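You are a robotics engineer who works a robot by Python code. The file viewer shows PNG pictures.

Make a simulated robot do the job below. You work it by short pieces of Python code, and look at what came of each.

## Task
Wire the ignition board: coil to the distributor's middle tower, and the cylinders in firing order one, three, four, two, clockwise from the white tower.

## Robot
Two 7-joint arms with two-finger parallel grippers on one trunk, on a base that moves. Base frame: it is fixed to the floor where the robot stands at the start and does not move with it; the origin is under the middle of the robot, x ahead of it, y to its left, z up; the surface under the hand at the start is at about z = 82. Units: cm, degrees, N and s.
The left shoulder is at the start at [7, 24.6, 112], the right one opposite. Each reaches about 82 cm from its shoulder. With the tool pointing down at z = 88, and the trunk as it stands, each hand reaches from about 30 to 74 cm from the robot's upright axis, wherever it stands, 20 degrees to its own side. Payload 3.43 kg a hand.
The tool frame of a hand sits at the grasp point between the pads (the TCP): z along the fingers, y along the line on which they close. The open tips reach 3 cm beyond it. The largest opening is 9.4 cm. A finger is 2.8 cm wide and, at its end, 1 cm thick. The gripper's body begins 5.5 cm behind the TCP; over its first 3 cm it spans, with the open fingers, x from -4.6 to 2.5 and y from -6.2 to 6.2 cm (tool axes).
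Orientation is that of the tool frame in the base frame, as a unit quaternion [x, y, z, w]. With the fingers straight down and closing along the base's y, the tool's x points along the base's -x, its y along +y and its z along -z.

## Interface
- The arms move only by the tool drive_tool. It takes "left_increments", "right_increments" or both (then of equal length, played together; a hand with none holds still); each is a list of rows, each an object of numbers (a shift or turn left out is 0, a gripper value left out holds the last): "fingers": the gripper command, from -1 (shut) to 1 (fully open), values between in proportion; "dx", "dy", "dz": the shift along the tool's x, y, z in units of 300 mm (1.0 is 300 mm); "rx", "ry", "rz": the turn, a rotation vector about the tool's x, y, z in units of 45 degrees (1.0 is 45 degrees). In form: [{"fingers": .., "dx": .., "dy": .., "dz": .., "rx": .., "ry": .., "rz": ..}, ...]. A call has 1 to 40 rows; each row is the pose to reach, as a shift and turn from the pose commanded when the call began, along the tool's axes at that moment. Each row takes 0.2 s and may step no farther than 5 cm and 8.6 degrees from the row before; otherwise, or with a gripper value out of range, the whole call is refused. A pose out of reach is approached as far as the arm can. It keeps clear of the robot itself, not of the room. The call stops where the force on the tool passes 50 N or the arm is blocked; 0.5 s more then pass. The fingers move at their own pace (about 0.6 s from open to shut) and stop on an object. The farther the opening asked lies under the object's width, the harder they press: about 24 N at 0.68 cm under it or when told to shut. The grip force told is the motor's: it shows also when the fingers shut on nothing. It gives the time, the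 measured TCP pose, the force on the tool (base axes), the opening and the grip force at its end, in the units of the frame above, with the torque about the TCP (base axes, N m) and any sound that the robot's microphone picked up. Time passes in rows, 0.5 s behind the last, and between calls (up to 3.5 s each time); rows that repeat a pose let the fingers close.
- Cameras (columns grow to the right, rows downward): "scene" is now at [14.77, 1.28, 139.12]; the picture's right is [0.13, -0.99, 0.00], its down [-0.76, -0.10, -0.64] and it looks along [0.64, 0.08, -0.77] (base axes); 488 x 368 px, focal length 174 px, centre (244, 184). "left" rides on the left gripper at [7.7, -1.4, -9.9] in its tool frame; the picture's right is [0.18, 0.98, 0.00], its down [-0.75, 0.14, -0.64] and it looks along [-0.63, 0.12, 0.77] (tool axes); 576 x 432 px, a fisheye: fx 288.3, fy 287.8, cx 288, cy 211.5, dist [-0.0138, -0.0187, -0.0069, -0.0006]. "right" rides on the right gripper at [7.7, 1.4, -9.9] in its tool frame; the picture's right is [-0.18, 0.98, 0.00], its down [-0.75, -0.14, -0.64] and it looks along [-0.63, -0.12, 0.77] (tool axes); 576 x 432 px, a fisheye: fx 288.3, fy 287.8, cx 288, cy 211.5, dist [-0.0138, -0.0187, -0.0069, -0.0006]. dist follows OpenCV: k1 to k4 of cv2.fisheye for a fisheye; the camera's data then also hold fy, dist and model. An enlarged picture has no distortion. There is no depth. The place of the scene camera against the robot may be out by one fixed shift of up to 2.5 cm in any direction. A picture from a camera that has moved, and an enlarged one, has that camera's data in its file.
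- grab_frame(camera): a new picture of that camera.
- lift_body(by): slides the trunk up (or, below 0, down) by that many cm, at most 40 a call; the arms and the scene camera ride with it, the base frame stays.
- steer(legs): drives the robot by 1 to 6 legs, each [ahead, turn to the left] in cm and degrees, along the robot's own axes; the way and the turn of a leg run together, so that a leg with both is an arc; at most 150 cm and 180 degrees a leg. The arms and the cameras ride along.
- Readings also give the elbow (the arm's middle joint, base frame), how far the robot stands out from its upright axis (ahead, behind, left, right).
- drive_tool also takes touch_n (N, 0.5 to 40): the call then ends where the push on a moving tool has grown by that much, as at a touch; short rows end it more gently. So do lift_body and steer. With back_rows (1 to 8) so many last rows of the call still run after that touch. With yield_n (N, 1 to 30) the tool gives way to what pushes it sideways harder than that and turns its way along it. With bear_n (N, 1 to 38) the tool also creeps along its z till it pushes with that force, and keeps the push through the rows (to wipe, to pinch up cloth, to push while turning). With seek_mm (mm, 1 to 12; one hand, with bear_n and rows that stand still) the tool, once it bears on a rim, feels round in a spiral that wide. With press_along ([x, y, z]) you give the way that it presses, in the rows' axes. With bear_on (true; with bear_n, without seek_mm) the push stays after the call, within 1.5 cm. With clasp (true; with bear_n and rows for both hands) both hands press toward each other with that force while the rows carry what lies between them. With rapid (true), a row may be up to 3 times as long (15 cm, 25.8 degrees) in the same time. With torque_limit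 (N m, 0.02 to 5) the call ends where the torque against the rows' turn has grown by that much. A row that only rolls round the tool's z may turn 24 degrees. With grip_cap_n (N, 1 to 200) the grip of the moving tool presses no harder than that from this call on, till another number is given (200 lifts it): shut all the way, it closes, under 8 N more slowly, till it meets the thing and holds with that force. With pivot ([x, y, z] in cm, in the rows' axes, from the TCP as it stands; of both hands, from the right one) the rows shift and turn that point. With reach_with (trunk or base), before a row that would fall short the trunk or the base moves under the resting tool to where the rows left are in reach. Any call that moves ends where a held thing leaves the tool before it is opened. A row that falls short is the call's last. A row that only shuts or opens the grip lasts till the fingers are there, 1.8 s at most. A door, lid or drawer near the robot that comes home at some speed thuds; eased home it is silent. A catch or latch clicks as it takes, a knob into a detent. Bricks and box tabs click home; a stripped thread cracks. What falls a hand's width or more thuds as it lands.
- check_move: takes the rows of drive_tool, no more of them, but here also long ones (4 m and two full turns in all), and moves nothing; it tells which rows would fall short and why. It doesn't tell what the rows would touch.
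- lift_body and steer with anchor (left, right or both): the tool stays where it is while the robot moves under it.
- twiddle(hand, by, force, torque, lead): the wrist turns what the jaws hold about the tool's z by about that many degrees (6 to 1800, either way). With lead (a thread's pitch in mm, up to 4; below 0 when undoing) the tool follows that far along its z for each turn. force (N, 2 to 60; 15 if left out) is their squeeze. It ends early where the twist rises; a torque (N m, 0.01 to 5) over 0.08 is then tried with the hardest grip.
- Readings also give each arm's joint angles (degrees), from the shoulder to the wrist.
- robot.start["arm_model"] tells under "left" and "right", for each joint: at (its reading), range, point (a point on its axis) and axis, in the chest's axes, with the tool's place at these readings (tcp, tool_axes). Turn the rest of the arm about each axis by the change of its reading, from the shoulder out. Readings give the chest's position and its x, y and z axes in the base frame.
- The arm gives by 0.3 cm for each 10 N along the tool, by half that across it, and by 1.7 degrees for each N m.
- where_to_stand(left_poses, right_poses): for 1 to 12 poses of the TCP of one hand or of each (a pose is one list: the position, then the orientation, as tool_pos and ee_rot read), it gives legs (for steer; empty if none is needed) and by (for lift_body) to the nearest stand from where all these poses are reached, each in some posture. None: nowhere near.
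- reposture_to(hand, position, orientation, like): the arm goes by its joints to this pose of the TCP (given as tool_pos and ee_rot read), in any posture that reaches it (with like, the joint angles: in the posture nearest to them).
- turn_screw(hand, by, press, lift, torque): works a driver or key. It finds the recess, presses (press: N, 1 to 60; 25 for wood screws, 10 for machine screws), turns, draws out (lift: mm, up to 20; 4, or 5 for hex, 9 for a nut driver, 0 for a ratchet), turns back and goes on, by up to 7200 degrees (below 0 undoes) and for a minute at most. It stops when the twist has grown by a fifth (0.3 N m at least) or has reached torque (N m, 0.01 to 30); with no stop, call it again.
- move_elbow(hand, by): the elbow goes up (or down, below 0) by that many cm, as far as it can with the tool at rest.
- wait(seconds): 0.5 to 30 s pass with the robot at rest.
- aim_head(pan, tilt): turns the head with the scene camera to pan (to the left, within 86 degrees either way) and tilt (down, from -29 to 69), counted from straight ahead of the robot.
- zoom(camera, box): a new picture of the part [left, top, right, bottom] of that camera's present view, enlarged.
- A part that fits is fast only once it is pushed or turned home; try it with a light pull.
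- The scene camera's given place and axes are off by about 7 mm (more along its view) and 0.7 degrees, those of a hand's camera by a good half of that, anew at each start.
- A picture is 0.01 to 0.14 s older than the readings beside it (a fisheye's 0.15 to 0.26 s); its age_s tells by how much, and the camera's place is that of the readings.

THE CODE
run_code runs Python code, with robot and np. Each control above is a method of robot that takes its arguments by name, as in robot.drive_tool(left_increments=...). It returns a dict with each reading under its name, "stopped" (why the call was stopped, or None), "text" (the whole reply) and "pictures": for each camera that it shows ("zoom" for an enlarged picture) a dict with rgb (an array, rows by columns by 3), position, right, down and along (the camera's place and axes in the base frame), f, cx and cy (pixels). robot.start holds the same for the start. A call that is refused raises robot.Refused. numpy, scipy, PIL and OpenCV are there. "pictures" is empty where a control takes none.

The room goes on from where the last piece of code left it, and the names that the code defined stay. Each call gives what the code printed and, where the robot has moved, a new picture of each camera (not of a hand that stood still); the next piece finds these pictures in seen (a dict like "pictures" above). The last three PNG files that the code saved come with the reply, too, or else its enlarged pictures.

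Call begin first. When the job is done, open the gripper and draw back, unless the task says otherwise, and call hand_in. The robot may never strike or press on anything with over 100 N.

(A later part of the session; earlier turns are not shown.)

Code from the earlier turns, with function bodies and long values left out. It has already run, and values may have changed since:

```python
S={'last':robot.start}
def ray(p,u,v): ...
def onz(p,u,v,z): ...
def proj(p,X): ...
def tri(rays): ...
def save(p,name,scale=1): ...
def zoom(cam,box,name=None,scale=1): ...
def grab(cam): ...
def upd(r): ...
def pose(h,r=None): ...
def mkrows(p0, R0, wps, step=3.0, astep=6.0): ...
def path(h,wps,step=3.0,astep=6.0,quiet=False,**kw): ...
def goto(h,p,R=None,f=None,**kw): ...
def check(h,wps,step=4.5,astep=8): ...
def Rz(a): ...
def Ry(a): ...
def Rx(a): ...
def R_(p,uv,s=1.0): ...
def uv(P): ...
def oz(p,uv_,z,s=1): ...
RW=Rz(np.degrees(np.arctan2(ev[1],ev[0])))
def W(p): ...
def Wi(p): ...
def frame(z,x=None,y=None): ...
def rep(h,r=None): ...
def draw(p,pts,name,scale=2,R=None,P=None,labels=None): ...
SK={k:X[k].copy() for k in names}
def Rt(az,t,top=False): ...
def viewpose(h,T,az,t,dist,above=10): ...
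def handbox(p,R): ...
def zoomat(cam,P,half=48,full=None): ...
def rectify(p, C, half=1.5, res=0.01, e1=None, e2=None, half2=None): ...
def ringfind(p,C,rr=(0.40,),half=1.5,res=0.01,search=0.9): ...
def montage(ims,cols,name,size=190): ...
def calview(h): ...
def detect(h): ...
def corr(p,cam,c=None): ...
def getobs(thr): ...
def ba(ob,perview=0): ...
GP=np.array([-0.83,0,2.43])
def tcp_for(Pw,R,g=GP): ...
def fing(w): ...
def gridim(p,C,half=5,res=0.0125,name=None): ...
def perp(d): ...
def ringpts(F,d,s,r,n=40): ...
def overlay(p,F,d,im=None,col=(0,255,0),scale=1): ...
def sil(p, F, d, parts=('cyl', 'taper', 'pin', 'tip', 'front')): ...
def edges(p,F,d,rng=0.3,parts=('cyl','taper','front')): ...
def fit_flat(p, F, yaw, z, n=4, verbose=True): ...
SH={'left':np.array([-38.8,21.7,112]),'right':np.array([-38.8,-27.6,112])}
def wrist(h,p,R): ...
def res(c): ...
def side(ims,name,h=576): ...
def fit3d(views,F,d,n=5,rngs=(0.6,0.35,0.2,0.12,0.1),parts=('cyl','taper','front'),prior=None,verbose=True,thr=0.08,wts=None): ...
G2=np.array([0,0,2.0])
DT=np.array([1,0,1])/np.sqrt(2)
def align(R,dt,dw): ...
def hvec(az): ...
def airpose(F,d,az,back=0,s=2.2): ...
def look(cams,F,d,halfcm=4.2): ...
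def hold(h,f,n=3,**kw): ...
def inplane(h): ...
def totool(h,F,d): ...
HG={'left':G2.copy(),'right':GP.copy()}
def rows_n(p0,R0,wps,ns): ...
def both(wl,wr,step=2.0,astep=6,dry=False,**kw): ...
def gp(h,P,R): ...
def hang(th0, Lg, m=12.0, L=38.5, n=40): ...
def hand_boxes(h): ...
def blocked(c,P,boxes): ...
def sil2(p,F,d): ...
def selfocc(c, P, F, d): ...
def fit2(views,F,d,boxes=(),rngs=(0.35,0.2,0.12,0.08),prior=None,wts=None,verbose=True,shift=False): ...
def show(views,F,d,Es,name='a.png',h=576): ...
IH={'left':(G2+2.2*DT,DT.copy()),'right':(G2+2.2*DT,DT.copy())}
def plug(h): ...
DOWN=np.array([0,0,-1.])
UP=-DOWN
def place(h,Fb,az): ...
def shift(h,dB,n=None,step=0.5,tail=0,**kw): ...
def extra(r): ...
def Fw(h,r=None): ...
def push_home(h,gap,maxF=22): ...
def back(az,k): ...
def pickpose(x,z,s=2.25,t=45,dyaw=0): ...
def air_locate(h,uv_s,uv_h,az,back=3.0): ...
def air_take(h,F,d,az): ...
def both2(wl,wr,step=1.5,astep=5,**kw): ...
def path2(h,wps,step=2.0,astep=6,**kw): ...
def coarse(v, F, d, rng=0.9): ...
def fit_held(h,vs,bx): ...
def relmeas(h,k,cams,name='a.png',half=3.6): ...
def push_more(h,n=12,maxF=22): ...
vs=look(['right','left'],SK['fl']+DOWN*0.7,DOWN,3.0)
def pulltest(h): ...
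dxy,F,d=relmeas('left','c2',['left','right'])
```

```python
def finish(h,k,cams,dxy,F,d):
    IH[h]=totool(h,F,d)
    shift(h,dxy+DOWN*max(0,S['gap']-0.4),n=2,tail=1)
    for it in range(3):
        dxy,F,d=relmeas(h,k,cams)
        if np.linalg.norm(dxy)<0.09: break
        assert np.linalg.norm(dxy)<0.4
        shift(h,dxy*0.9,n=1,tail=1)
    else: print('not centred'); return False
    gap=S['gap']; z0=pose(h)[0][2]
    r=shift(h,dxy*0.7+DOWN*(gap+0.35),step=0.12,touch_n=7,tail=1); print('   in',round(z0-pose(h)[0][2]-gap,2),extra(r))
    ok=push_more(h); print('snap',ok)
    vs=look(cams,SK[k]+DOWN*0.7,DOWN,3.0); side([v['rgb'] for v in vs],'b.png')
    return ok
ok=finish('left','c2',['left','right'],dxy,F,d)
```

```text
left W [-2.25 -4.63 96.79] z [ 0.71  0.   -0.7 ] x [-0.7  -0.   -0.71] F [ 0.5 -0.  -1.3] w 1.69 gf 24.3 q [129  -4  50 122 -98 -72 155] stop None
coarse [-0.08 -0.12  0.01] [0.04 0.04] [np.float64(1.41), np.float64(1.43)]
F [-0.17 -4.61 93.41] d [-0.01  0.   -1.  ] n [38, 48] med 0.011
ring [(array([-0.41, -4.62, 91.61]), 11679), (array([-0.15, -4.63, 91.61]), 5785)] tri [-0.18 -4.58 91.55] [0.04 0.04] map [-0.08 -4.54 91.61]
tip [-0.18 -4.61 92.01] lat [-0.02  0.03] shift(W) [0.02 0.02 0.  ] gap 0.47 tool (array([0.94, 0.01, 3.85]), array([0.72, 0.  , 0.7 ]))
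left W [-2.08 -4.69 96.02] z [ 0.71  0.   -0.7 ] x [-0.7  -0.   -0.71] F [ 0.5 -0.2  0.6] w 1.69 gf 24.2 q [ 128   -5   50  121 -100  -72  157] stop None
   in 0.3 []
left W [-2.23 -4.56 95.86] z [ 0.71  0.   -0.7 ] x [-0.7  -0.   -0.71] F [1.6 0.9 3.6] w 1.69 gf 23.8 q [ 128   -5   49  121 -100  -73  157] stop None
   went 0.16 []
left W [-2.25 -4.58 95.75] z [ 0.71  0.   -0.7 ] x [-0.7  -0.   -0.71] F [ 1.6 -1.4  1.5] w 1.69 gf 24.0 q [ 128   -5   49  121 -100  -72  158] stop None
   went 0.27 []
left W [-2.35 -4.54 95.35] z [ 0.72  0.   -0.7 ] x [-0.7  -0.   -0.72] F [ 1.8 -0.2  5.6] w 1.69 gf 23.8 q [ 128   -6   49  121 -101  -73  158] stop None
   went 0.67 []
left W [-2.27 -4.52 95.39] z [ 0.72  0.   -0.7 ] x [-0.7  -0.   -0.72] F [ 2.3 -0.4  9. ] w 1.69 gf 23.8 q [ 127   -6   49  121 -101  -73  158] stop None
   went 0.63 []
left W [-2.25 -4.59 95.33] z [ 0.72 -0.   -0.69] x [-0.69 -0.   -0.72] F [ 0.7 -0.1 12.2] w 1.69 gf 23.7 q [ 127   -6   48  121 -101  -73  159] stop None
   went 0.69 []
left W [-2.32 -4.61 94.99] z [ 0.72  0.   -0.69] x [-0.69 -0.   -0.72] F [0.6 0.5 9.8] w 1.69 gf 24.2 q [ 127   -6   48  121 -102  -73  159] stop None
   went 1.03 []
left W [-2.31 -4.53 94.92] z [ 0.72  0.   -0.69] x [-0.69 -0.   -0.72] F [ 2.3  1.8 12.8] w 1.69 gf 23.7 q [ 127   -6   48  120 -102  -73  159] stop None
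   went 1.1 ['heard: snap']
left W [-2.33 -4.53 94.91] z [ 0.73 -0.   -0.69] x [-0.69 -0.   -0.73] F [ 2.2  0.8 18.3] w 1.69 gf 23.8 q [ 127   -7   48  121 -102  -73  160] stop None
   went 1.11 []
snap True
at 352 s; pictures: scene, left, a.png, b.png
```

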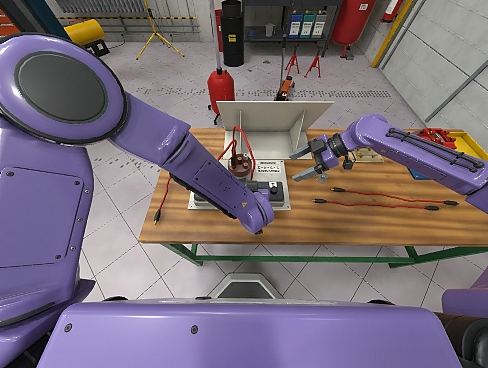

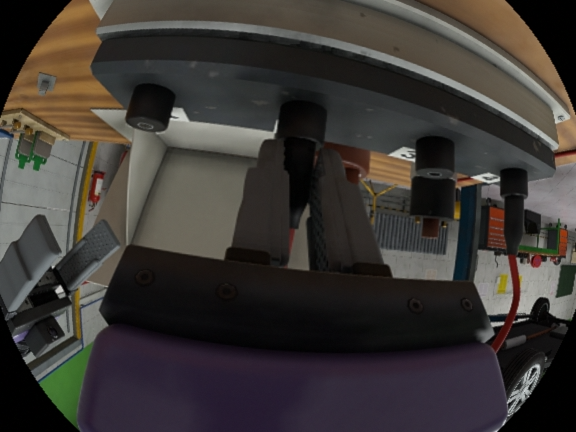

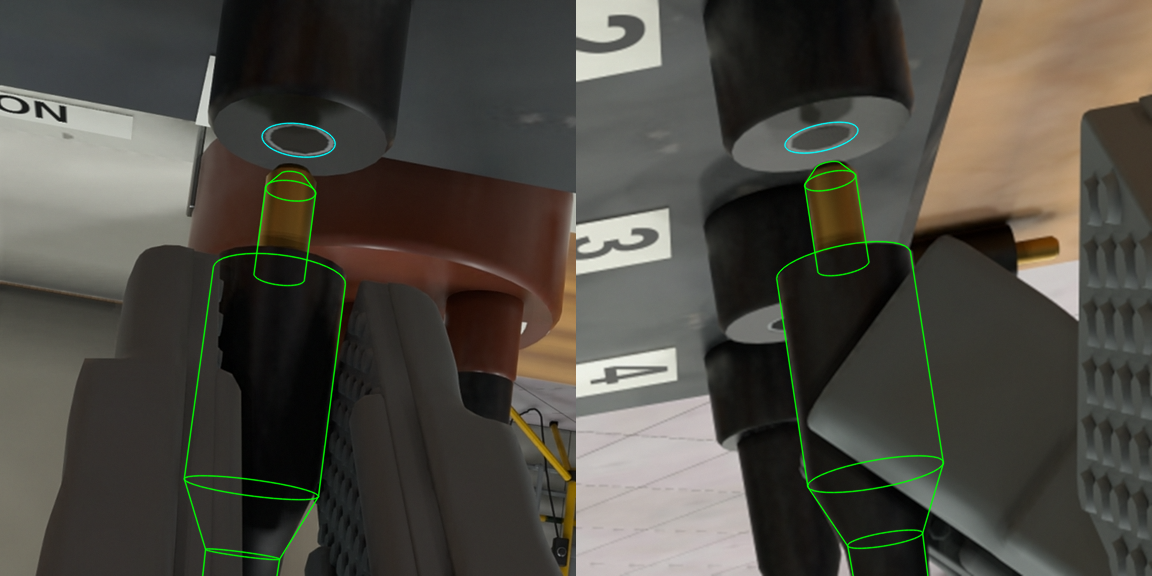

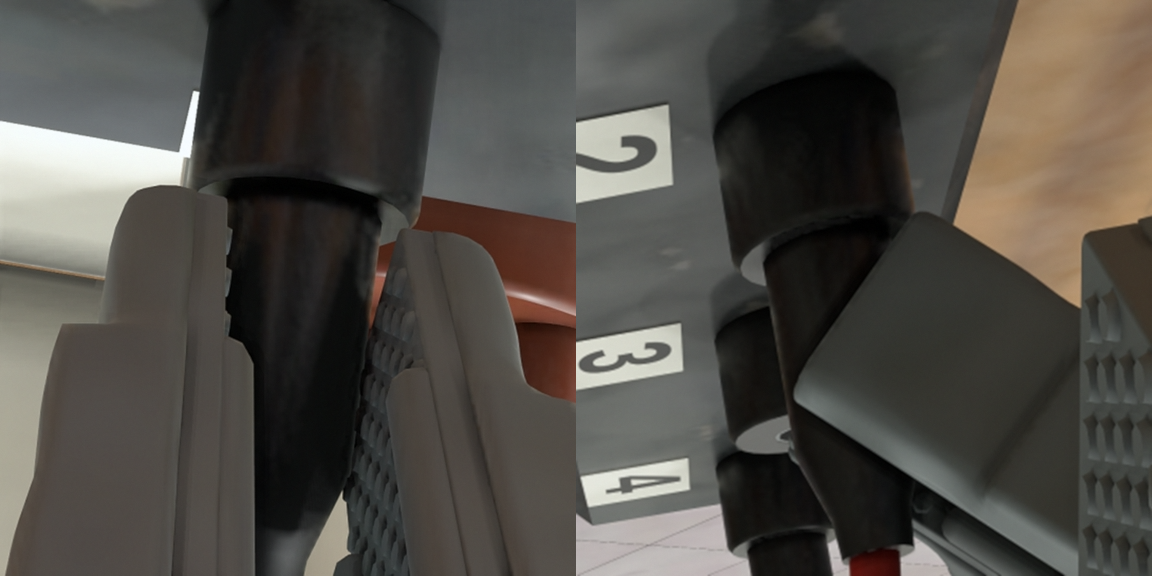

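```python
pulltest('left')
hold('left',fing(3.4),3)
path2('left',[gp('left',[-4.5,-4.5,95.5],Rt(5,45)),gp('left',[-7,-4,101],Rt(40,45)),gp('left',[-7,2,112],Rt(75,40)),gp('left',[-4,24,120],Rt(70,25))],step=2)
goto('right',*gp('right',[3,-26,108],Rt(-90,40)),step=2)
zoom('scene',[170,110,320,230],'a.png',2);
```

```text
left W [-2.3  -4.53 94.93] z [ 0.72  0.   -0.69] x [-0.69 -0.   -0.72] F [3.3 0.7 8.2] w 1.69 gf 24.2 q [ 127   -6   48  120 -101  -73  159] stop None
left W [-2.26 -4.53 94.95] z [ 0.71  0.   -0.7 ] x [-0.7  -0.   -0.71] F [ 3.   0.  -3.1] w 1.69 gf 24.2 q [ 127   -6   48  121 -101  -72  158] stop None
   pull -3.1 rose 0.04
left W [-2.29 -4.53 94.93] z [ 0.72  0.   -0.7 ] x [-0.7  -0.   -0.72] F [2.8 1.6 8.2] w 1.69 gf 23.7 q [ 127   -6   48  120 -101  -72  159] stop None
left W [-2.28 -4.54 94.94] z [ 0.71  0.   -0.7 ] x [-0.7  -0.   -0.71] F [1.4 0.5 2.7] w 1.69 gf 23.7 q [ 127   -6   48  120 -101  -72  159] stop None
left W [-2.28 -4.56 94.93] z [ 0.71  0.   -0.7 ] x [-0.7  -0.   -0.71] F [ 0.5 -0.   0. ] w 3.35 gf 0.0 q [ 127   -6   48  120 -101  -72  159] stop None
Traceback (most recent call last):
  File "code65", line 4, in <module>
    path2('left',[gp('left',[-4.5,-4.5,95.5],Rt(5,45)),gp('left',[-7,-4,101],Rt(40,45)),gp('left',[-7,2,112],Rt(75,40)),gp('left',[-4,24,120],Rt(70,25))],step=2)
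    ~~~~~^^^^^^^^^^^^^^^^^^^^^^^^^^^^^^^^^^^^^^^^^^^^^^^^^^^^^^^^^^^^^^^^^^^^^^^^^^^^^^^^^^^^^^^^^^^^^^^^^^^^^^^^^^^^^^^^^^^^^^^^^^^^^^^^^^^^^^^^^^^^^^^^^^^^^^^^
  File "code57", line 14, in path2
    if 'every row' not in t: raise RuntimeError(t)
                             ^^^^^^^^^^^^^^^^^^^^^
RuntimeError: left hand would fall short: row 10, 11 (row 10: joint 4 at its end (1 is at the shoulder); short by 2.0 cm and 5.0 degrees; another posture of the arm reaches the last pose; with reach_with the robot looks for a place from which the rows are in reach)
at 357 s; pictures: scene, left
```

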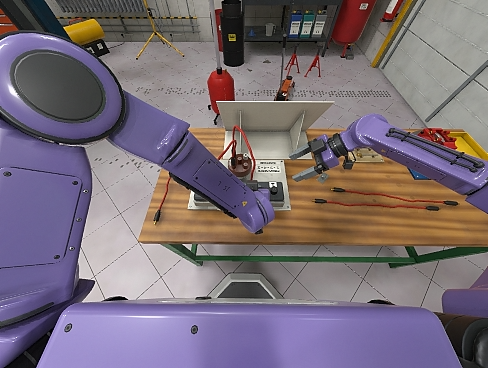

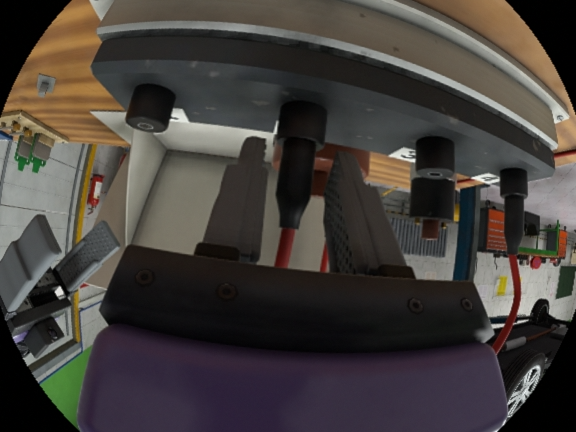

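```python
path2('left',[gp('left',[-4.5,-4.5,95.5],Rt(5,45)),gp('left',[-7,-8,101],Rt(30,45)),gp('left',[-7,-8,112],Rt(60,32)),gp('left',[-4,-2,121],Rt(75,25))],step=2)
path2('left',[gp('left',[2,24,120],Rt(50,20))],step=2.5)
goto('right',*gp('right',[3,-26,108],Rt(-90,40)),step=2)
zoom('scene',[140,110,320,245],'a.png',2);
```

```text
left W [ -4.31  -0.24 122.81] z [ 0.1  -0.41 -0.91] x [-0.23  0.88 -0.42] F [-0.3  0.7 -0.2] w 3.35 gf 0.0 q [137  38  75 110 -24 -81  15] stop None
left W [  0.7   25.28 121.82] z [ 0.22 -0.26 -0.94] x [-0.61  0.72 -0.34] F [-0.5 -0.8  0. ] w 3.35 gf 0.0 q [ 147   68   59  108  -27 -105   21] stop None
right W [  2.8  -27.09 109.68] z [ 0.    0.64 -0.77] x [-0.   -0.77 -0.64] F [-0.8  0.2  0. ] w 8.01 gf 0.1 q [104  72  82 104 -24 -88 -36] stop None
at 366 s; pictures: scene, right, left, a.png
```

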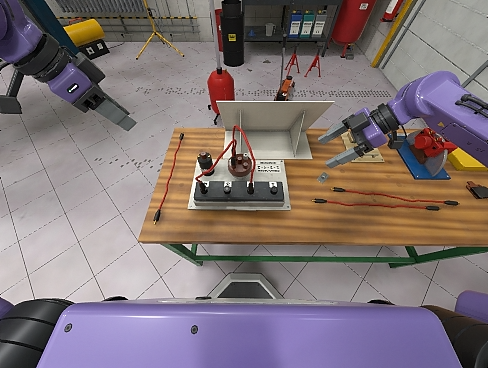

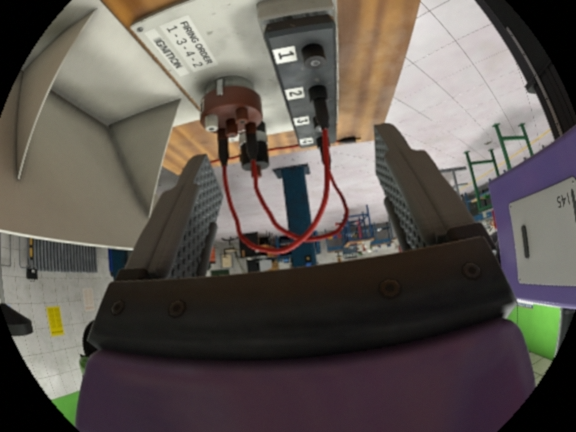

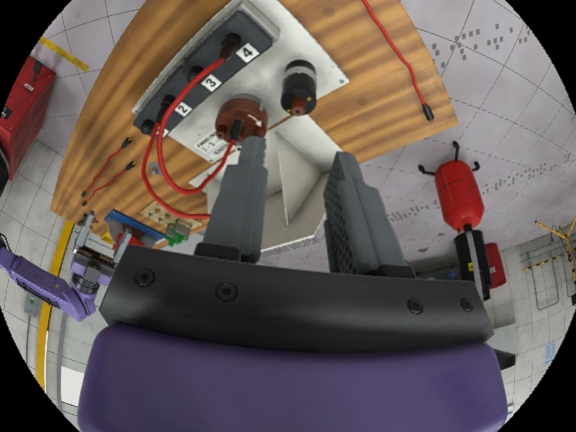

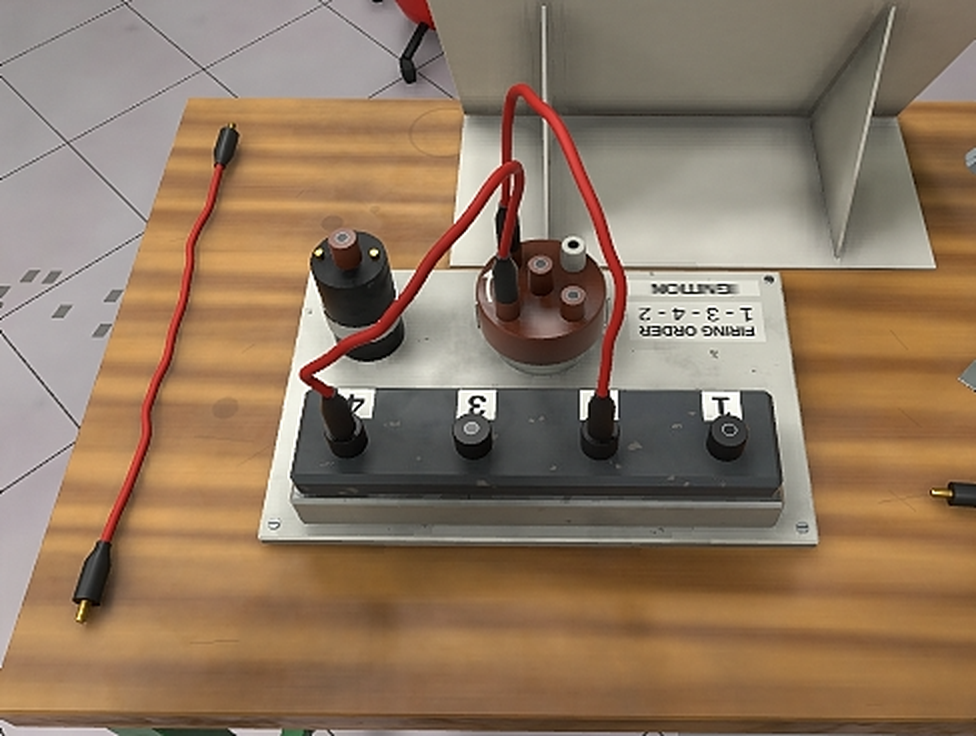

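```python
fs=corr(grab('scene'),'scene')
z=corr(zoom('scene',[130,190,194,238]),'scene'); gridim(z,W([-7,29.5,82.9]),half=6,res=0.02,name='a.png')
HG['left']=GP.copy()
path2('left',[gp('left',[-2,29,110],Rt(15,-15)),gp('left',[-6.5,29.5,93],Rt(0,-45))+(fing(3.6),)],step=2)
```

```text
left W [-5.32 29.29 95.18] z [-0.71  0.   -0.7 ] x [-0.7   0.    0.71] F [-0.6  0.5 -0.7] w 3.57 gf 0.2 q [ 119   42   31   90   -5 -117   62] stop None
at 370 s; pictures: scene, left, a.png
```

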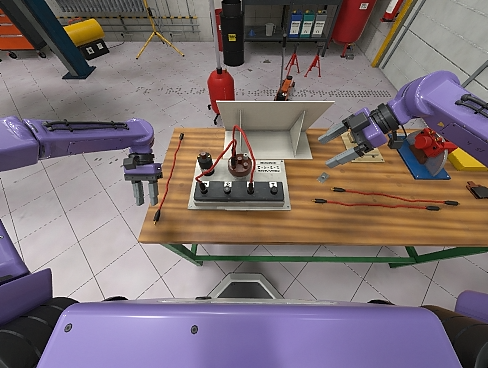

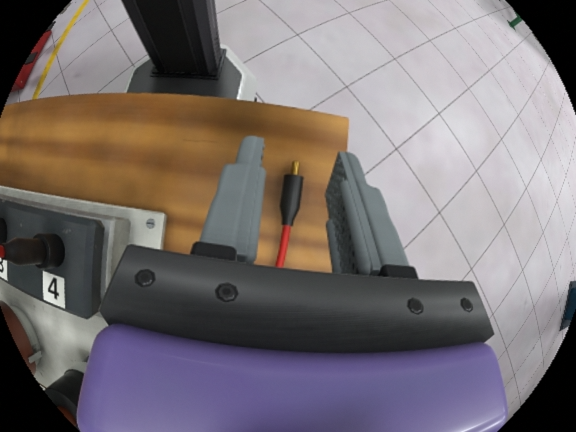

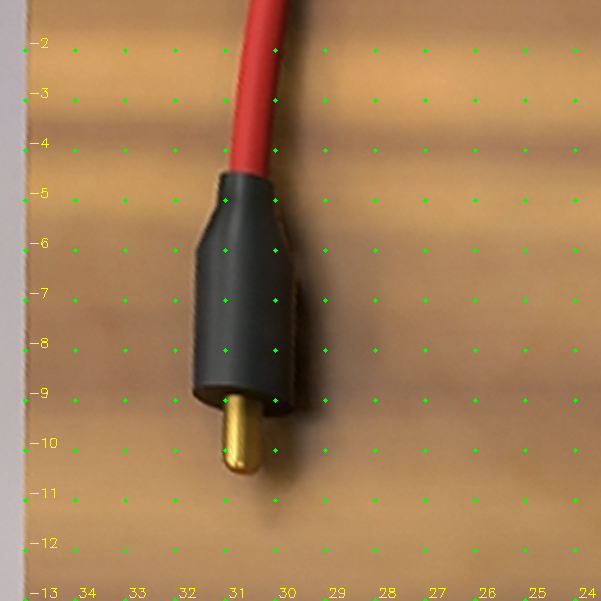

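```python
def table_pick(h,x0,dyaw=0,w=3.2):
    x=np.array(x0,float); ims=[]
    for i,zz in enumerate((85.3,83.6)):
        dw=np.array([np.cos(np.radians(x[2])),np.sin(np.radians(x[2])),0])
        z1=corr(zoomat(h,W(np.array([x[0],x[1],82.8])-1.5*dw),80+10*i),h)
        if i==0:
            (o,e),sc=coarse(z1,W([x[0],x[1],82.8]),RW.apply(dw),rng=1.6); x[:2]=Wi(o+e*(82.8-o[2])/e[2])[:2]
        x,(F,d)=fit_flat(z1,x[:2],x[2],82.75); ims.append(overlay(z1,F,d))
        side(ims,'a.png')
        goto(h,*pickpose(x,zz,s=2.35,dyaw=dyaw),step=1.0,f=fing(w))
    r=shift(h,DOWN*1.3,step=0.15,touch_n=3)
    p,R=pose(h); print('grasp pt',Wi(p+R.apply(GP)),'F',x,'corners',[Wi(p+R.apply([-1.4,y,3])) for y in(-2,2)])
    return x
x=table_pick('left',[-9.1,30.2,180])
```

```text
flat [ -9.39  30.63 179.12] n 46 mean -0.027 rms 0.034
left W [-5.66 30.65 87.87] z [-0.7   0.01 -0.71] x [-0.71  0.01  0.7 ] F [ 0.4  0.3 -0.2] w 3.13 gf 0.1 q [ 107   42   33   85  -14 -108   54] stop None
flat [ -9.24  30.72 178.94] n 45 mean -0.025 rms 0.03
left W [-5.92 30.7  85.68] z [-0.71  0.01 -0.71] x [-0.71  0.02  0.71] F [-0.  -0.6  0.2] w 3.13 gf 0.0 q [ 103   42   35   83  -17 -107   53] stop None
left W [-5.81 30.55 85.19] z [-0.71  0.02 -0.71] x [-0.71  0.02  0.71] F [ 0.6  0.2 -0.2] w 3.14 gf 0.1 q [ 102   41   35   82  -17 -106   52] stop stopped in row 8 (left hand): the force on the tool changed by as much as was asked; the commanded pose now lies on the row's line, as far along as the tool got
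grasp pt [-6.94 30.58 82.89] F [ -9.24  30.72 178.94] corners [array([-6.99, 28.57, 82.08]), array([-6.89, 32.57, 82.08])]
at 375 s; pictures: scene, left, a.png
```

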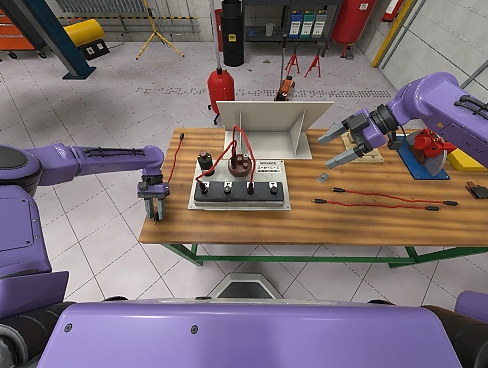

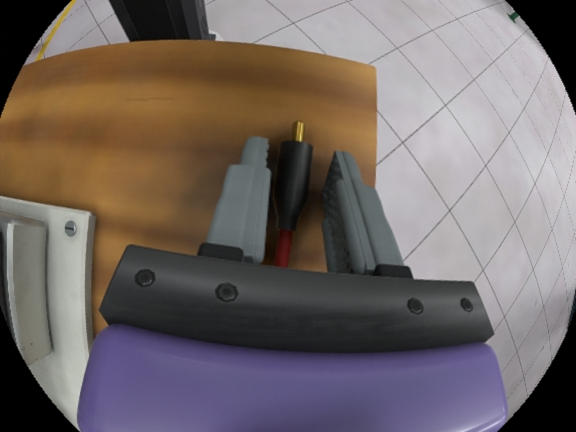

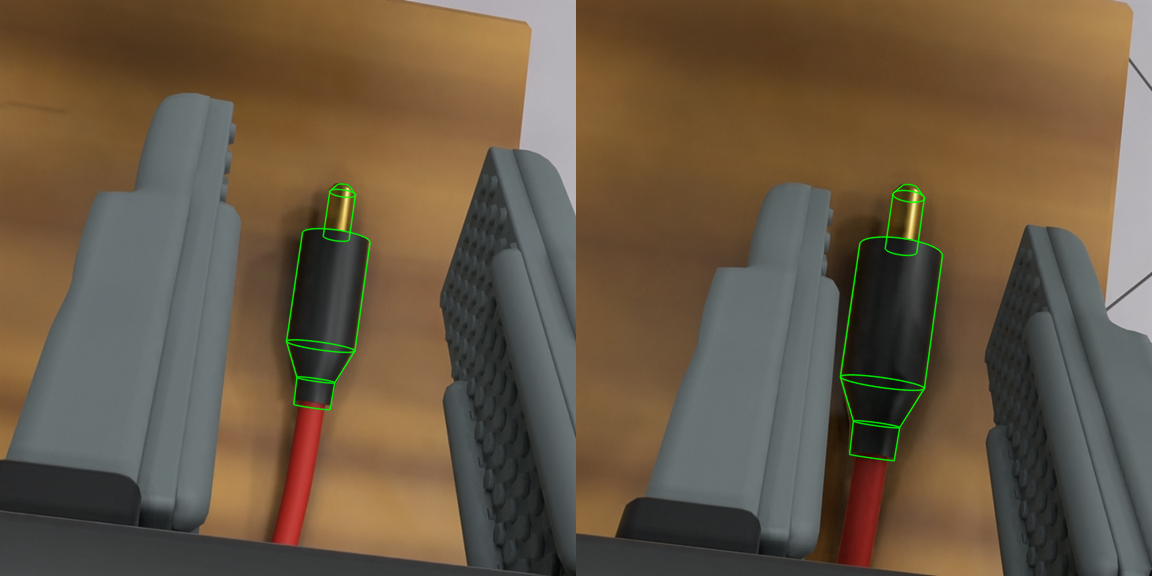

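```python
shift('left',UP*0.05,n=1,tail=1)
hold('left',fing(2.3),2); hold('left',-1)
IH['left']=(np.array([0.95,0.05,3.95]),DT.copy())
shift('left',UP*3,step=0.7)
path2('left',[gp('left',[1,30.5,100],Rt(0,-38)),gp('left',[7,30.5,115],Rt(0,-22)),gp('left',[6,30.5,126],Rt(0,-8))],step=1.3)
path2('left',[gp('left',[2,31,135],Rt(0,-3)),gp('left',[-10,32,136],Rt(0,-3))],step=0.8)
upd(robot.wait(seconds=2));
```

```text
left W [-5.81 30.55 85.19] z [-0.71  0.02 -0.71] x [-0.71  0.02  0.71] F [-0.6  0.1  0.2] w 3.13 gf 0.1 q [ 102   41   35   82  -17 -106   52] stop None
left W [-5.81 30.55 85.19] z [-0.71  0.02 -0.71] x [-0.71  0.02  0.71] F [0.5 0.3 1. ] w 2.25 gf 0.1 q [ 102   41   35   82  -17 -106   52] stop None
left W [-5.8  30.54 85.19] z [-0.71  0.02 -0.71] x [-0.71  0.02  0.71] F [-0.6 -0.2  0.2] w 1.65 gf 24.4 q [ 102   41   35   82  -17 -106   52] stop None
left W [-5.79 30.57 88.13] z [-0.71  0.02 -0.71] x [-0.71  0.02  0.71] F [ 0.5  0.2 -0.4] w 1.65 gf 23.6 q [ 107   42   33   85  -15 -109   54] stop None
left W [  5.54  30.62 128.58] z [-0.14 -0.   -0.99] x [-0.99 -0.    0.14] F [-0.5 -0.9 -0.4] w 1.65 gf 23.8 q [ 150   34   36   67   10 -138   67] stop None
Traceback (most recent call last):
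  File "code69", line 7, in <module>
    path2('left',[gp('left',[2,31,135],Rt(0,-3)),gp('left',[-10,32,136],Rt(0,-3))],step=0.8)
    ~~~~~^^^^^^^^^^^^^^^^^^^^^^^^^^^^^^^^^^^^^^^^^^^^^^^^^^^^^^^^^^^^^^^^^^^^^^^^^^^^^^^^^^^
  File "code57", line 14, in path2
    if 'every row' not in t: raise RuntimeError(t)
                             ^^^^^^^^^^^^^^^^^^^^^
RuntimeError: left hand would fall short: row 22, 23, 24, 25, 26, 27, 28, 29 (row 22: joint 1, 6 at its end (1 is at the shoulder); short by 0.7 cm and 0.0 degrees; the last pose is in reach with the trunk moved by 5.0 cm; with reach_with the robot looks for a place from which the rows are in reach)
at 387 s; pictures: scene, left
```

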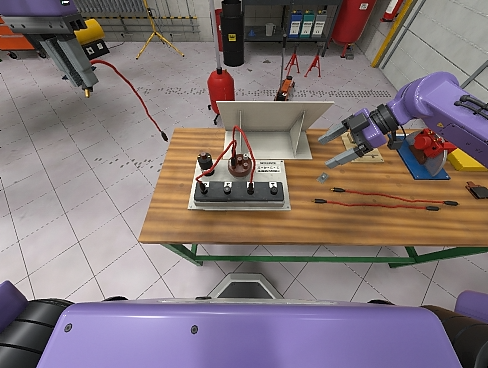

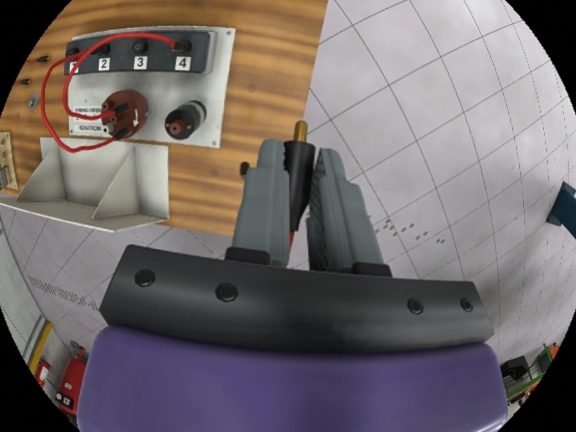

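```python
upd(robot.wait(seconds=2))
fs=corr(grab('scene'),'scene'); fl_=corr(grab('left'),'left')
P,e=tri([ray(fs,165,137),ray(fl_,243,168)]); print(Wi(P),e)
for t,z in((0,132),(4,133),(8,134)):
    wps=[gp('left',[-2,32,z],Rt(10,t)),gp('left',[-10,34,z],Rt(45,t)),gp('left',[-10,32,z],Rt(90,t)),gp('left',[-10,18,z],Rt(90,t))]
    print(t,z); check('left',wps)
```

```text
[ 16.45  26.51 100.85] [0.30139389580168696, 0.3013938958016913]
0 132
left hand would fall short: row 6, 7, 8, 9, 10, 11, 12, 13, 14, 15 (row 6: joint 1, 6 at its end (1 is at the shoulder); short by 0.8 cm and 3.0 degrees; another posture of the arm reaches the last pose; with reach_with the robot looks for a place from which the rows are in reach)
4 133
left hand would fall short: row 6, 7, 8, 9, 10, 11, 12, 13, 14, 15 (row 6: joint 1, 6 at its end (1 is at the shoulder); short by 0.4 cm and 1.0 degrees; another posture of the arm reaches the last pose; with reach_with the robot looks for a place from which the rows are in reach)
8 134
left hand would fall short: row 7, 8, 9, 10, 11, 12, 13, 14 (row 7: joint 1, 6 at its end (1 is at the shoulder); short by 1.4 cm and 6.0 degrees; another posture of the arm reaches the last pose; with reach_with the robot looks for a place from which the rows are in reach)
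at 393 s; pictures: scene
```

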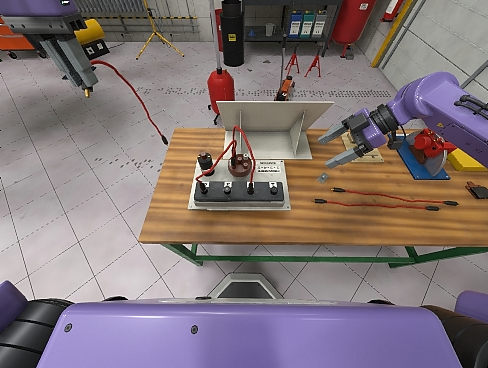

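```python
r=upd(robot.lift_body(by=5)); rep('left'); rep('right')
for h in SH: SH[h][2]=r['chest position'][2]
for t,z in((0,131),(5,132)):
    wps=[gp('left',[-2,32,z],Rt(10,t)),gp('left',[-10,33,z],Rt(45,t)),gp('left',[-10,32,z],Rt(90,t)),gp('left',[-10,18,z],Rt(90,t))]
    print(t,z); check('left',wps)
```

```text
left W [  5.38  30.73 133.5 ] z [-0.14 -0.   -0.99] x [-0.99 -0.    0.14] F [ 0.6  0.1 -1.1] w 1.65 gf 24.1 q [ 150   35   37   68   10 -138   68] stop None
right W [  2.71 -27.11 114.63] z [-0.    0.64 -0.77] x [-0.   -0.77 -0.64] F [-0.2 -0.4  0.4] w 8.01 gf 0.0 q [104  72  82 104 -24 -88 -36] stop None
0 131
left hand would fall short: row 7, 8, 9, 10 (row 7: joint 1, 6 at its end (1 is at the shoulder); short by 0.9 cm and 4.0 degrees; another posture of the arm reaches the last pose; with reach_with the robot looks for a place from which the rows are in reach)
5 132
left hand would fall short: row 8 (row 8: joint 1, 6 at its end (1 is at the shoulder); short by 0.4 cm and 1.0 degrees; another posture of the arm reaches the last pose; with reach_with the robot looks for a place from which the rows are in reach)
at 396 s; pictures: scene, right, left
```

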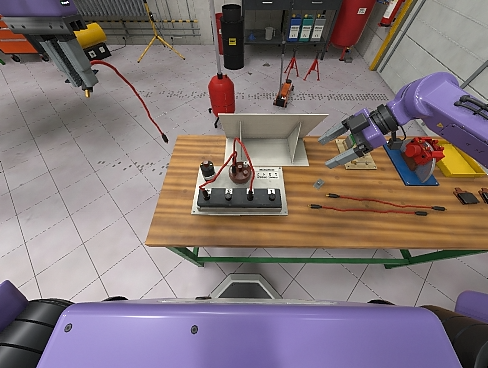

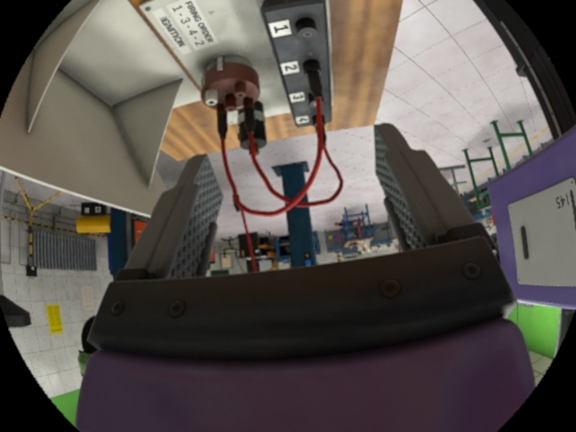

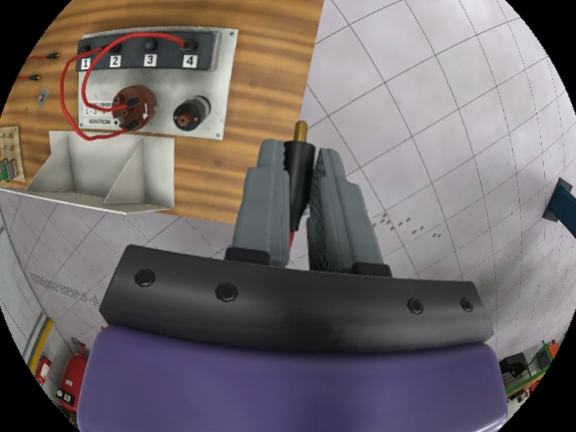

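```python
P,e=tri([ray(corr(seen['scene'],'scene'),165,137),ray(corr(seen['right'],'right'),237,202)]); print(Wi(P),e)
for t,z in((3,130),(6,131)):
    wps=[gp('left',[0,34,z],Rt(30,t)),gp('left',[-4,35,z],Rt(75,t)),gp('left',[-10,31,z],Rt(90,t)),gp('left',[-10,18,z],Rt(90,t))]
    print(t,z); check('left',wps,step=1.5,astep=4)
```

```text
[23.87 31.16 99.04] [0.26492117501458984, 0.26492117501456486]
3 130
every row is in reach
6 131
every row is in reach
at 398 s; pictures: scene
```

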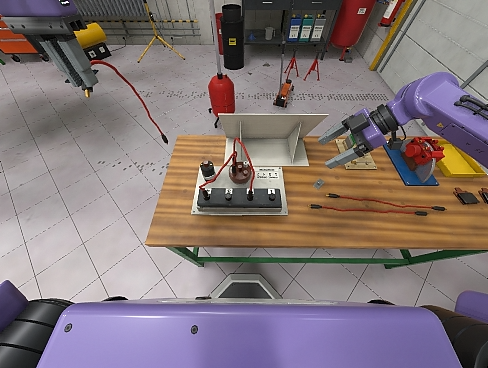

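```python
t=4;z=131
path2('left',[gp('left',[1,37,z],Rt(30,t)),gp('left',[-4,39,z],Rt(75,t)),gp('left',[-10.5,37,z],Rt(90,t))],step=0.9,astep=2.8)
path2('left',[gp('left',[-11,20,z],Rt(90,t))],step=0.7)
HG['right']=G2.copy()
path2('right',[gp('right',[-9,-24,104],Rt(-85,45)),gp('right',[-12,-11,102],Rt(-80,45))+(fing(6.5),)],step=2)
upd(robot.wait(seconds=3));
```

```text
Traceback (most recent call last):
  File "code73", line 3, in <module>
    path2('left',[gp('left',[1,37,z],Rt(30,t)),gp('left',[-4,39,z],Rt(75,t)),gp('left',[-10.5,37,z],Rt(90,t))],step=0.9,astep=2.8)
    ~~~~~^^^^^^^^^^^^^^^^^^^^^^^^^^^^^^^^^^^^^^^^^^^^^^^^^^^^^^^^^^^^^^^^^^^^^^^^^^^^^^^^^^^^^^^^^^^^^^^^^^^^^^^^^^^^^^^^^^^^^^^^^
  File "code57", line 14, in path2
    if 'every row' not in t: raise RuntimeError(t)
                             ^^^^^^^^^^^^^^^^^^^^^
RuntimeError: left hand would fall short: row 37 (row 37: the arm would meet the robot's body; short by 0.7 cm and 2.0 degrees; the last pose is in reach with the trunk moved by -10.0 cm; with reach_with the robot looks for a place from which the rows are in reach)
at 398 s; pictures: scene
```

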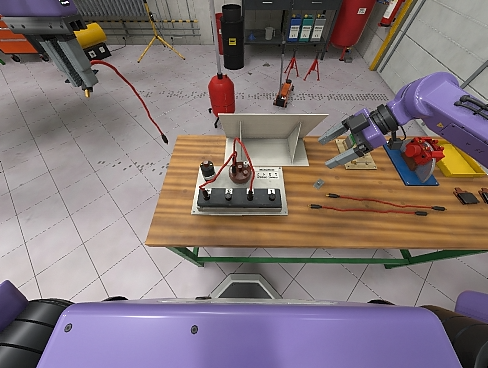

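```python
t=4;z=131
path2('left',[gp('left',[1,37,z],Rt(30,t)),gp('left',[-3,38,z],Rt(75,t)),gp('left',[-6,35,z],Rt(105,t))],step=0.9,astep=3.2)
path2('left',[gp('left',[-6.5,19,z],Rt(105,t))],step=0.7)
HG['right']=G2.copy()
path2('right',[gp('right',[-9,-24,104],Rt(-85,45)),gp('right',[-12,-11,102],Rt(-80,45))+(fing(6.5),)],step=2)
upd(robot.wait(seconds=3));
```

```text
left W [ -5.91  35.89 133.45] z [-0.01 -0.07 -1.  ] x [ 0.26  0.96 -0.07] F [-0.8 -0.  -0.1] w 1.65 gf 23.5 q [ 159   69   56   96   13 -162   -4] stop None
left W [ -6.04  19.91 133.28] z [-0.02 -0.07 -1.  ] x [ 0.26  0.96 -0.08] F [-0.7 -0.5 -0.5] w 1.65 gf 23.6 q [ 147   54   70  104    3 -137   -2] stop None
right W [-12.02 -13.23 103.31] z [ 0.12  0.7  -0.71] x [-0.12 -0.7  -0.71] F [ 0.6 -0.2 -0.2] w 6.52 gf 0.0 q [ 95  78  68 144 -76 -42 -12] stop None
at 417 s; pictures: scene, right, left
```

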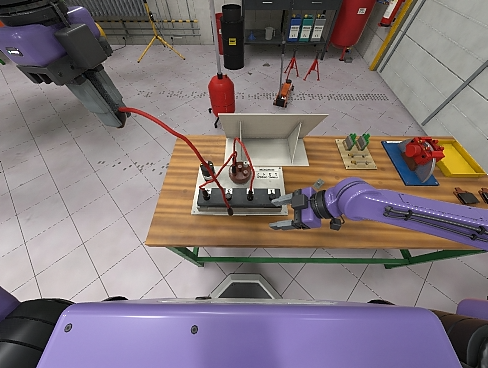

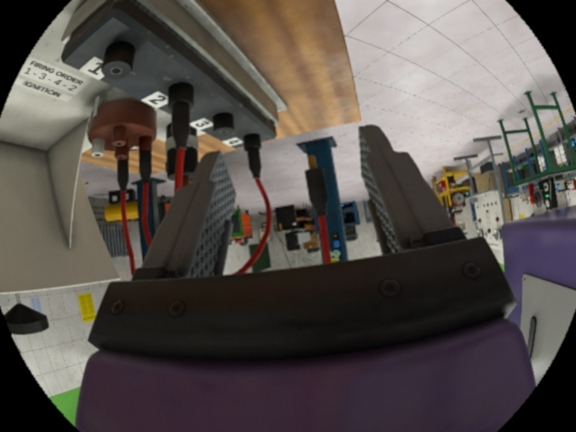

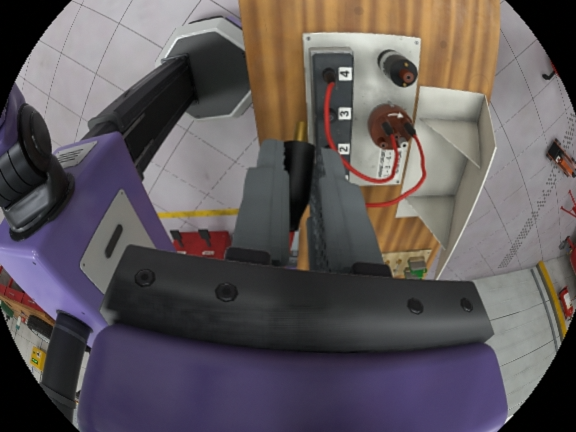

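```python
FT=np.array([0.9,0,3.82])
def airpose(F,d,az,back=0):
    R=align(Rt(az,45),DT,d); return F-R.apply(FT)+hvec(az)*back,R
def air_locate(h,uv_s,uv_h,az,back=3.0):
    fs=corr(grab('scene'),'scene'); fr=corr(grab(h),h)
    P,e=tri([ray(fs,*uv_s),ray(fr,*uv_h)]); print(Wi(P),e)
    d=DOWN.copy(); F=P+d*1.6
    vs=look(['scene',h],F,d); F,d=fit3d(vs,F,d); F,d,Es=fit2(vs,F,d,hand_boxes('left')+hand_boxes('right'),rngs=(0.25,0.15,0.1)); ims=[overlay(v,F,d) for v in vs]
    side(ims,'a.png',h=330)
    p,R=airpose(F,d,az,back)
    path2(h,[(p,R,fing(4.5))],step=1.5,astep=4)
    vs=look(['scene',h],F,d); F2,d2,Es=fit2(vs,F,d,hand_boxes('left')+hand_boxes('right'))
    side(ims+[overlay(v,F2,d2) for v in vs],'a.png',h=330)
    dm=d+d2; return F2,dm/np.linalg.norm(dm)
def air_take(h,F,d,az):
    p,R=airpose(F,d,az,0); goto(h,p,R,step=1)
    for it in range(3):
        vs=look([h],F,d)
        F2,d2,Es=fit2(vs,F,d,hand_boxes(h),prior=lambda Fx,dx:list((dx-d)*1.0)+list((Fx-F)*0.05))
        ft,dt=totool(h,F2,d2); print('before shut',ft,dt,'want',FT); show(vs,F2,d2,Es,'b.png')
        e=ft-FT; assert np.linalg.norm(e)<0.7
        if np.linalg.norm(e[[0,2]])<0.13 or it==2: break
        e[1]=0; shift(h,pose(h)[1].apply(e),n=1,tail=1); F=F2
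    hold(h,fing(2.5),2); hold(h,-1)
    ft[1]=0.1 if h=='right' else 0.03; dt[1]=0; IH[h]=(ft,dt/np.linalg.norm(dt)); HG[h]=ft-2.3*DT
F,d=air_locate('right',(230,212),(316,185),-85)
```

```text
[-10.38   2.1  100.23] [0.15185659392585535, 0.15185659392583667]
F [-10.26   2.    98.86] d [ 0.01 -0.06 -1.  ] n 84 med 0.016
F [-10.3    1.98  98.85] d [ 0.   -0.07 -1.  ] n [52, 78] med 0.015
right W [-10.64  -2.82 102.39] z [ 0.07  0.66 -0.75] x [-0.06 -0.75 -0.66] F [ 0.4  0.  -0.1] w 4.52 gf 0.0 q [ 94  49  73 134 -88 -43  12] stop None
F [-10.45   1.99  98.88] d [ 0.   -0.05 -1.  ] n [48, 76] med 0.015
at 419 s; pictures: scene, right, a.png
```

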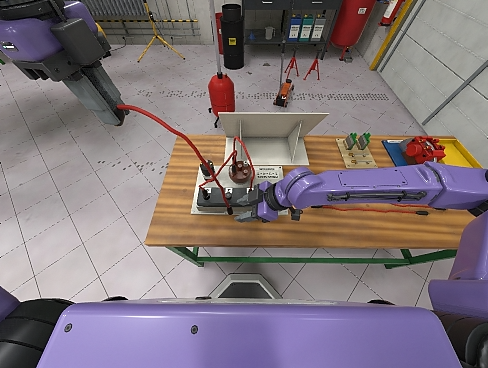

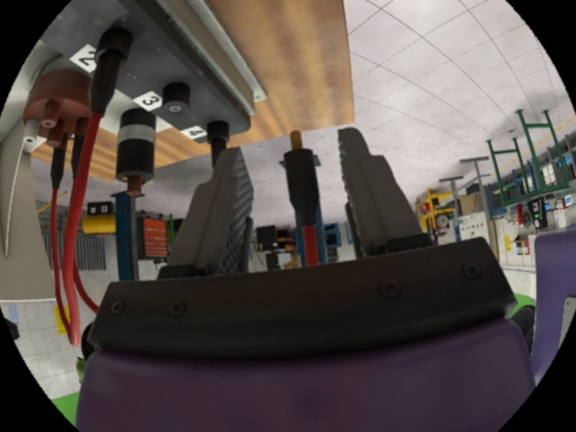

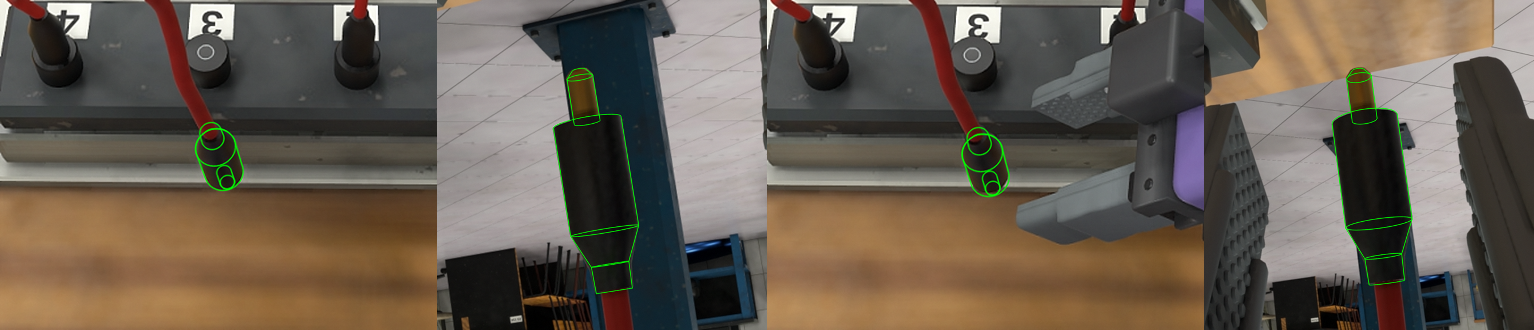

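```python
air_take('right',F,d,-85)
wl=[gp('left',[-6,18,126],Rt(100,22)),gp('left',[-5,16,119],Rt(92,45))]
wr=[gp('right',[-10,0,110],Rt(-88,45)),gp('right',[-8,-2,117],Rt(-90,45))]
both2(wl,wr,step=1.0,astep=3)
wl=[gp('left',[13.7,16,119],Rt(75,45))]
wr=[gp('right',[13.6,-4,117],Rt(-90,45))]
both2(wl,wr,step=1.2,astep=3)
zoom('scene',[140,40,340,220],'a.png',2);
```

```text
right W [-10.81   0.31 102.38] z [ 0.06  0.66 -0.75] x [-0.05 -0.75 -0.66] F [ 0.2 -1.2  0.1] w 4.52 gf 0.1 q [ 94  42  73 131 -91 -42  18] stop None
F [-10.37   2.07  98.8 ] d [ 0.01 -0.08 -1.  ] n [76] med 0.006
before shut [ 1.04 -0.26  3.87] [ 0.72 -0.    0.7 ] want [0.9  0.   3.82]
right W [-10.68   0.15 102.28] z [ 0.06  0.66 -0.75] x [-0.06 -0.75 -0.66] F [ 0.6  0.1 -0.6] w 4.52 gf 0.1 q [ 94  42  73 131 -92 -42  18] stop None
F [-10.4    1.91  98.69] d [ 0.   -0.08 -1.  ] n [76] med 0.007
before shut [ 1.04 -0.1   3.87] [ 0.72 -0.    0.7 ] want [0.9  0.   3.82]
right W [-10.69   0.24 102.09] z [ 0.06  0.66 -0.75] x [-0.06 -0.75 -0.66] F [-1.4  0.6  0.5] w 4.52 gf 0.0 q [ 94  42  73 131 -92 -42  18] stop None
F [-10.39   2.    98.74] d [ 0.   -0.08 -1.  ] n [76] med 0.007
before shut [ 0.88 -0.13  3.7 ] [0.72 0.   0.69] want [0.9  0.   3.82]
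right W [-10.62   0.12 102.15] z [ 0.06  0.66 -0.75] x [-0.06 -0.75 -0.66] F [ 0.2 -0.2 -0.2] w 2.52 gf 0.0 q [ 94  42  73 131 -92 -42  18] stop None
right W [-10.6    0.13 102.13] z [ 0.06  0.66 -0.75] x [-0.06 -0.75 -0.66] F [-0.4  0.3  0.6] w 1.6 gf 23.9 q [ 94  42  73 131 -92 -42  18] stop None
rows 19 back-to-back [32.3 18.4 32.3 18.4]
left W [ -4.98  18.38 120.08] z [-0.02 -0.7  -0.71] x [ 0.02  0.71 -0.7 ] F [-0.4 -0.1  0.2] w 1.65 gf 23.8 q [125  81  71 119 -16 -88 -29] stop None
right W [ -8.    -3.98 117.95] z [ 0.    0.71 -0.71] x [-0.   -0.71 -0.71] F [-0.6 -0.1  0.1] w 1.6 gf 23.9 q [106  53  89 128 -46 -59  -4] stop None
rows 19 back-to-back [18.5 18.5 20.1 20.1]
left W [ 13.11  18.16 120.15] z [ 0.18 -0.68 -0.71] x [-0.18  0.68 -0.71] F [ 0.7 -0.5 -0.1] w 1.65 gf 24.1 q [117  55  71  84 -18 -77 -33] stop None
right W [ 13.78  -5.97 117.74] z [-0.01  0.71 -0.71] x [ 0.   -0.71 -0.71] F [-0.5  0.8 -1.1] w 1.59 gf 23.8 q [ 98  31  91  73 -28 -80 -30] stop None
at 432 s; pictures: scene, right, left, b.png, a.png
```

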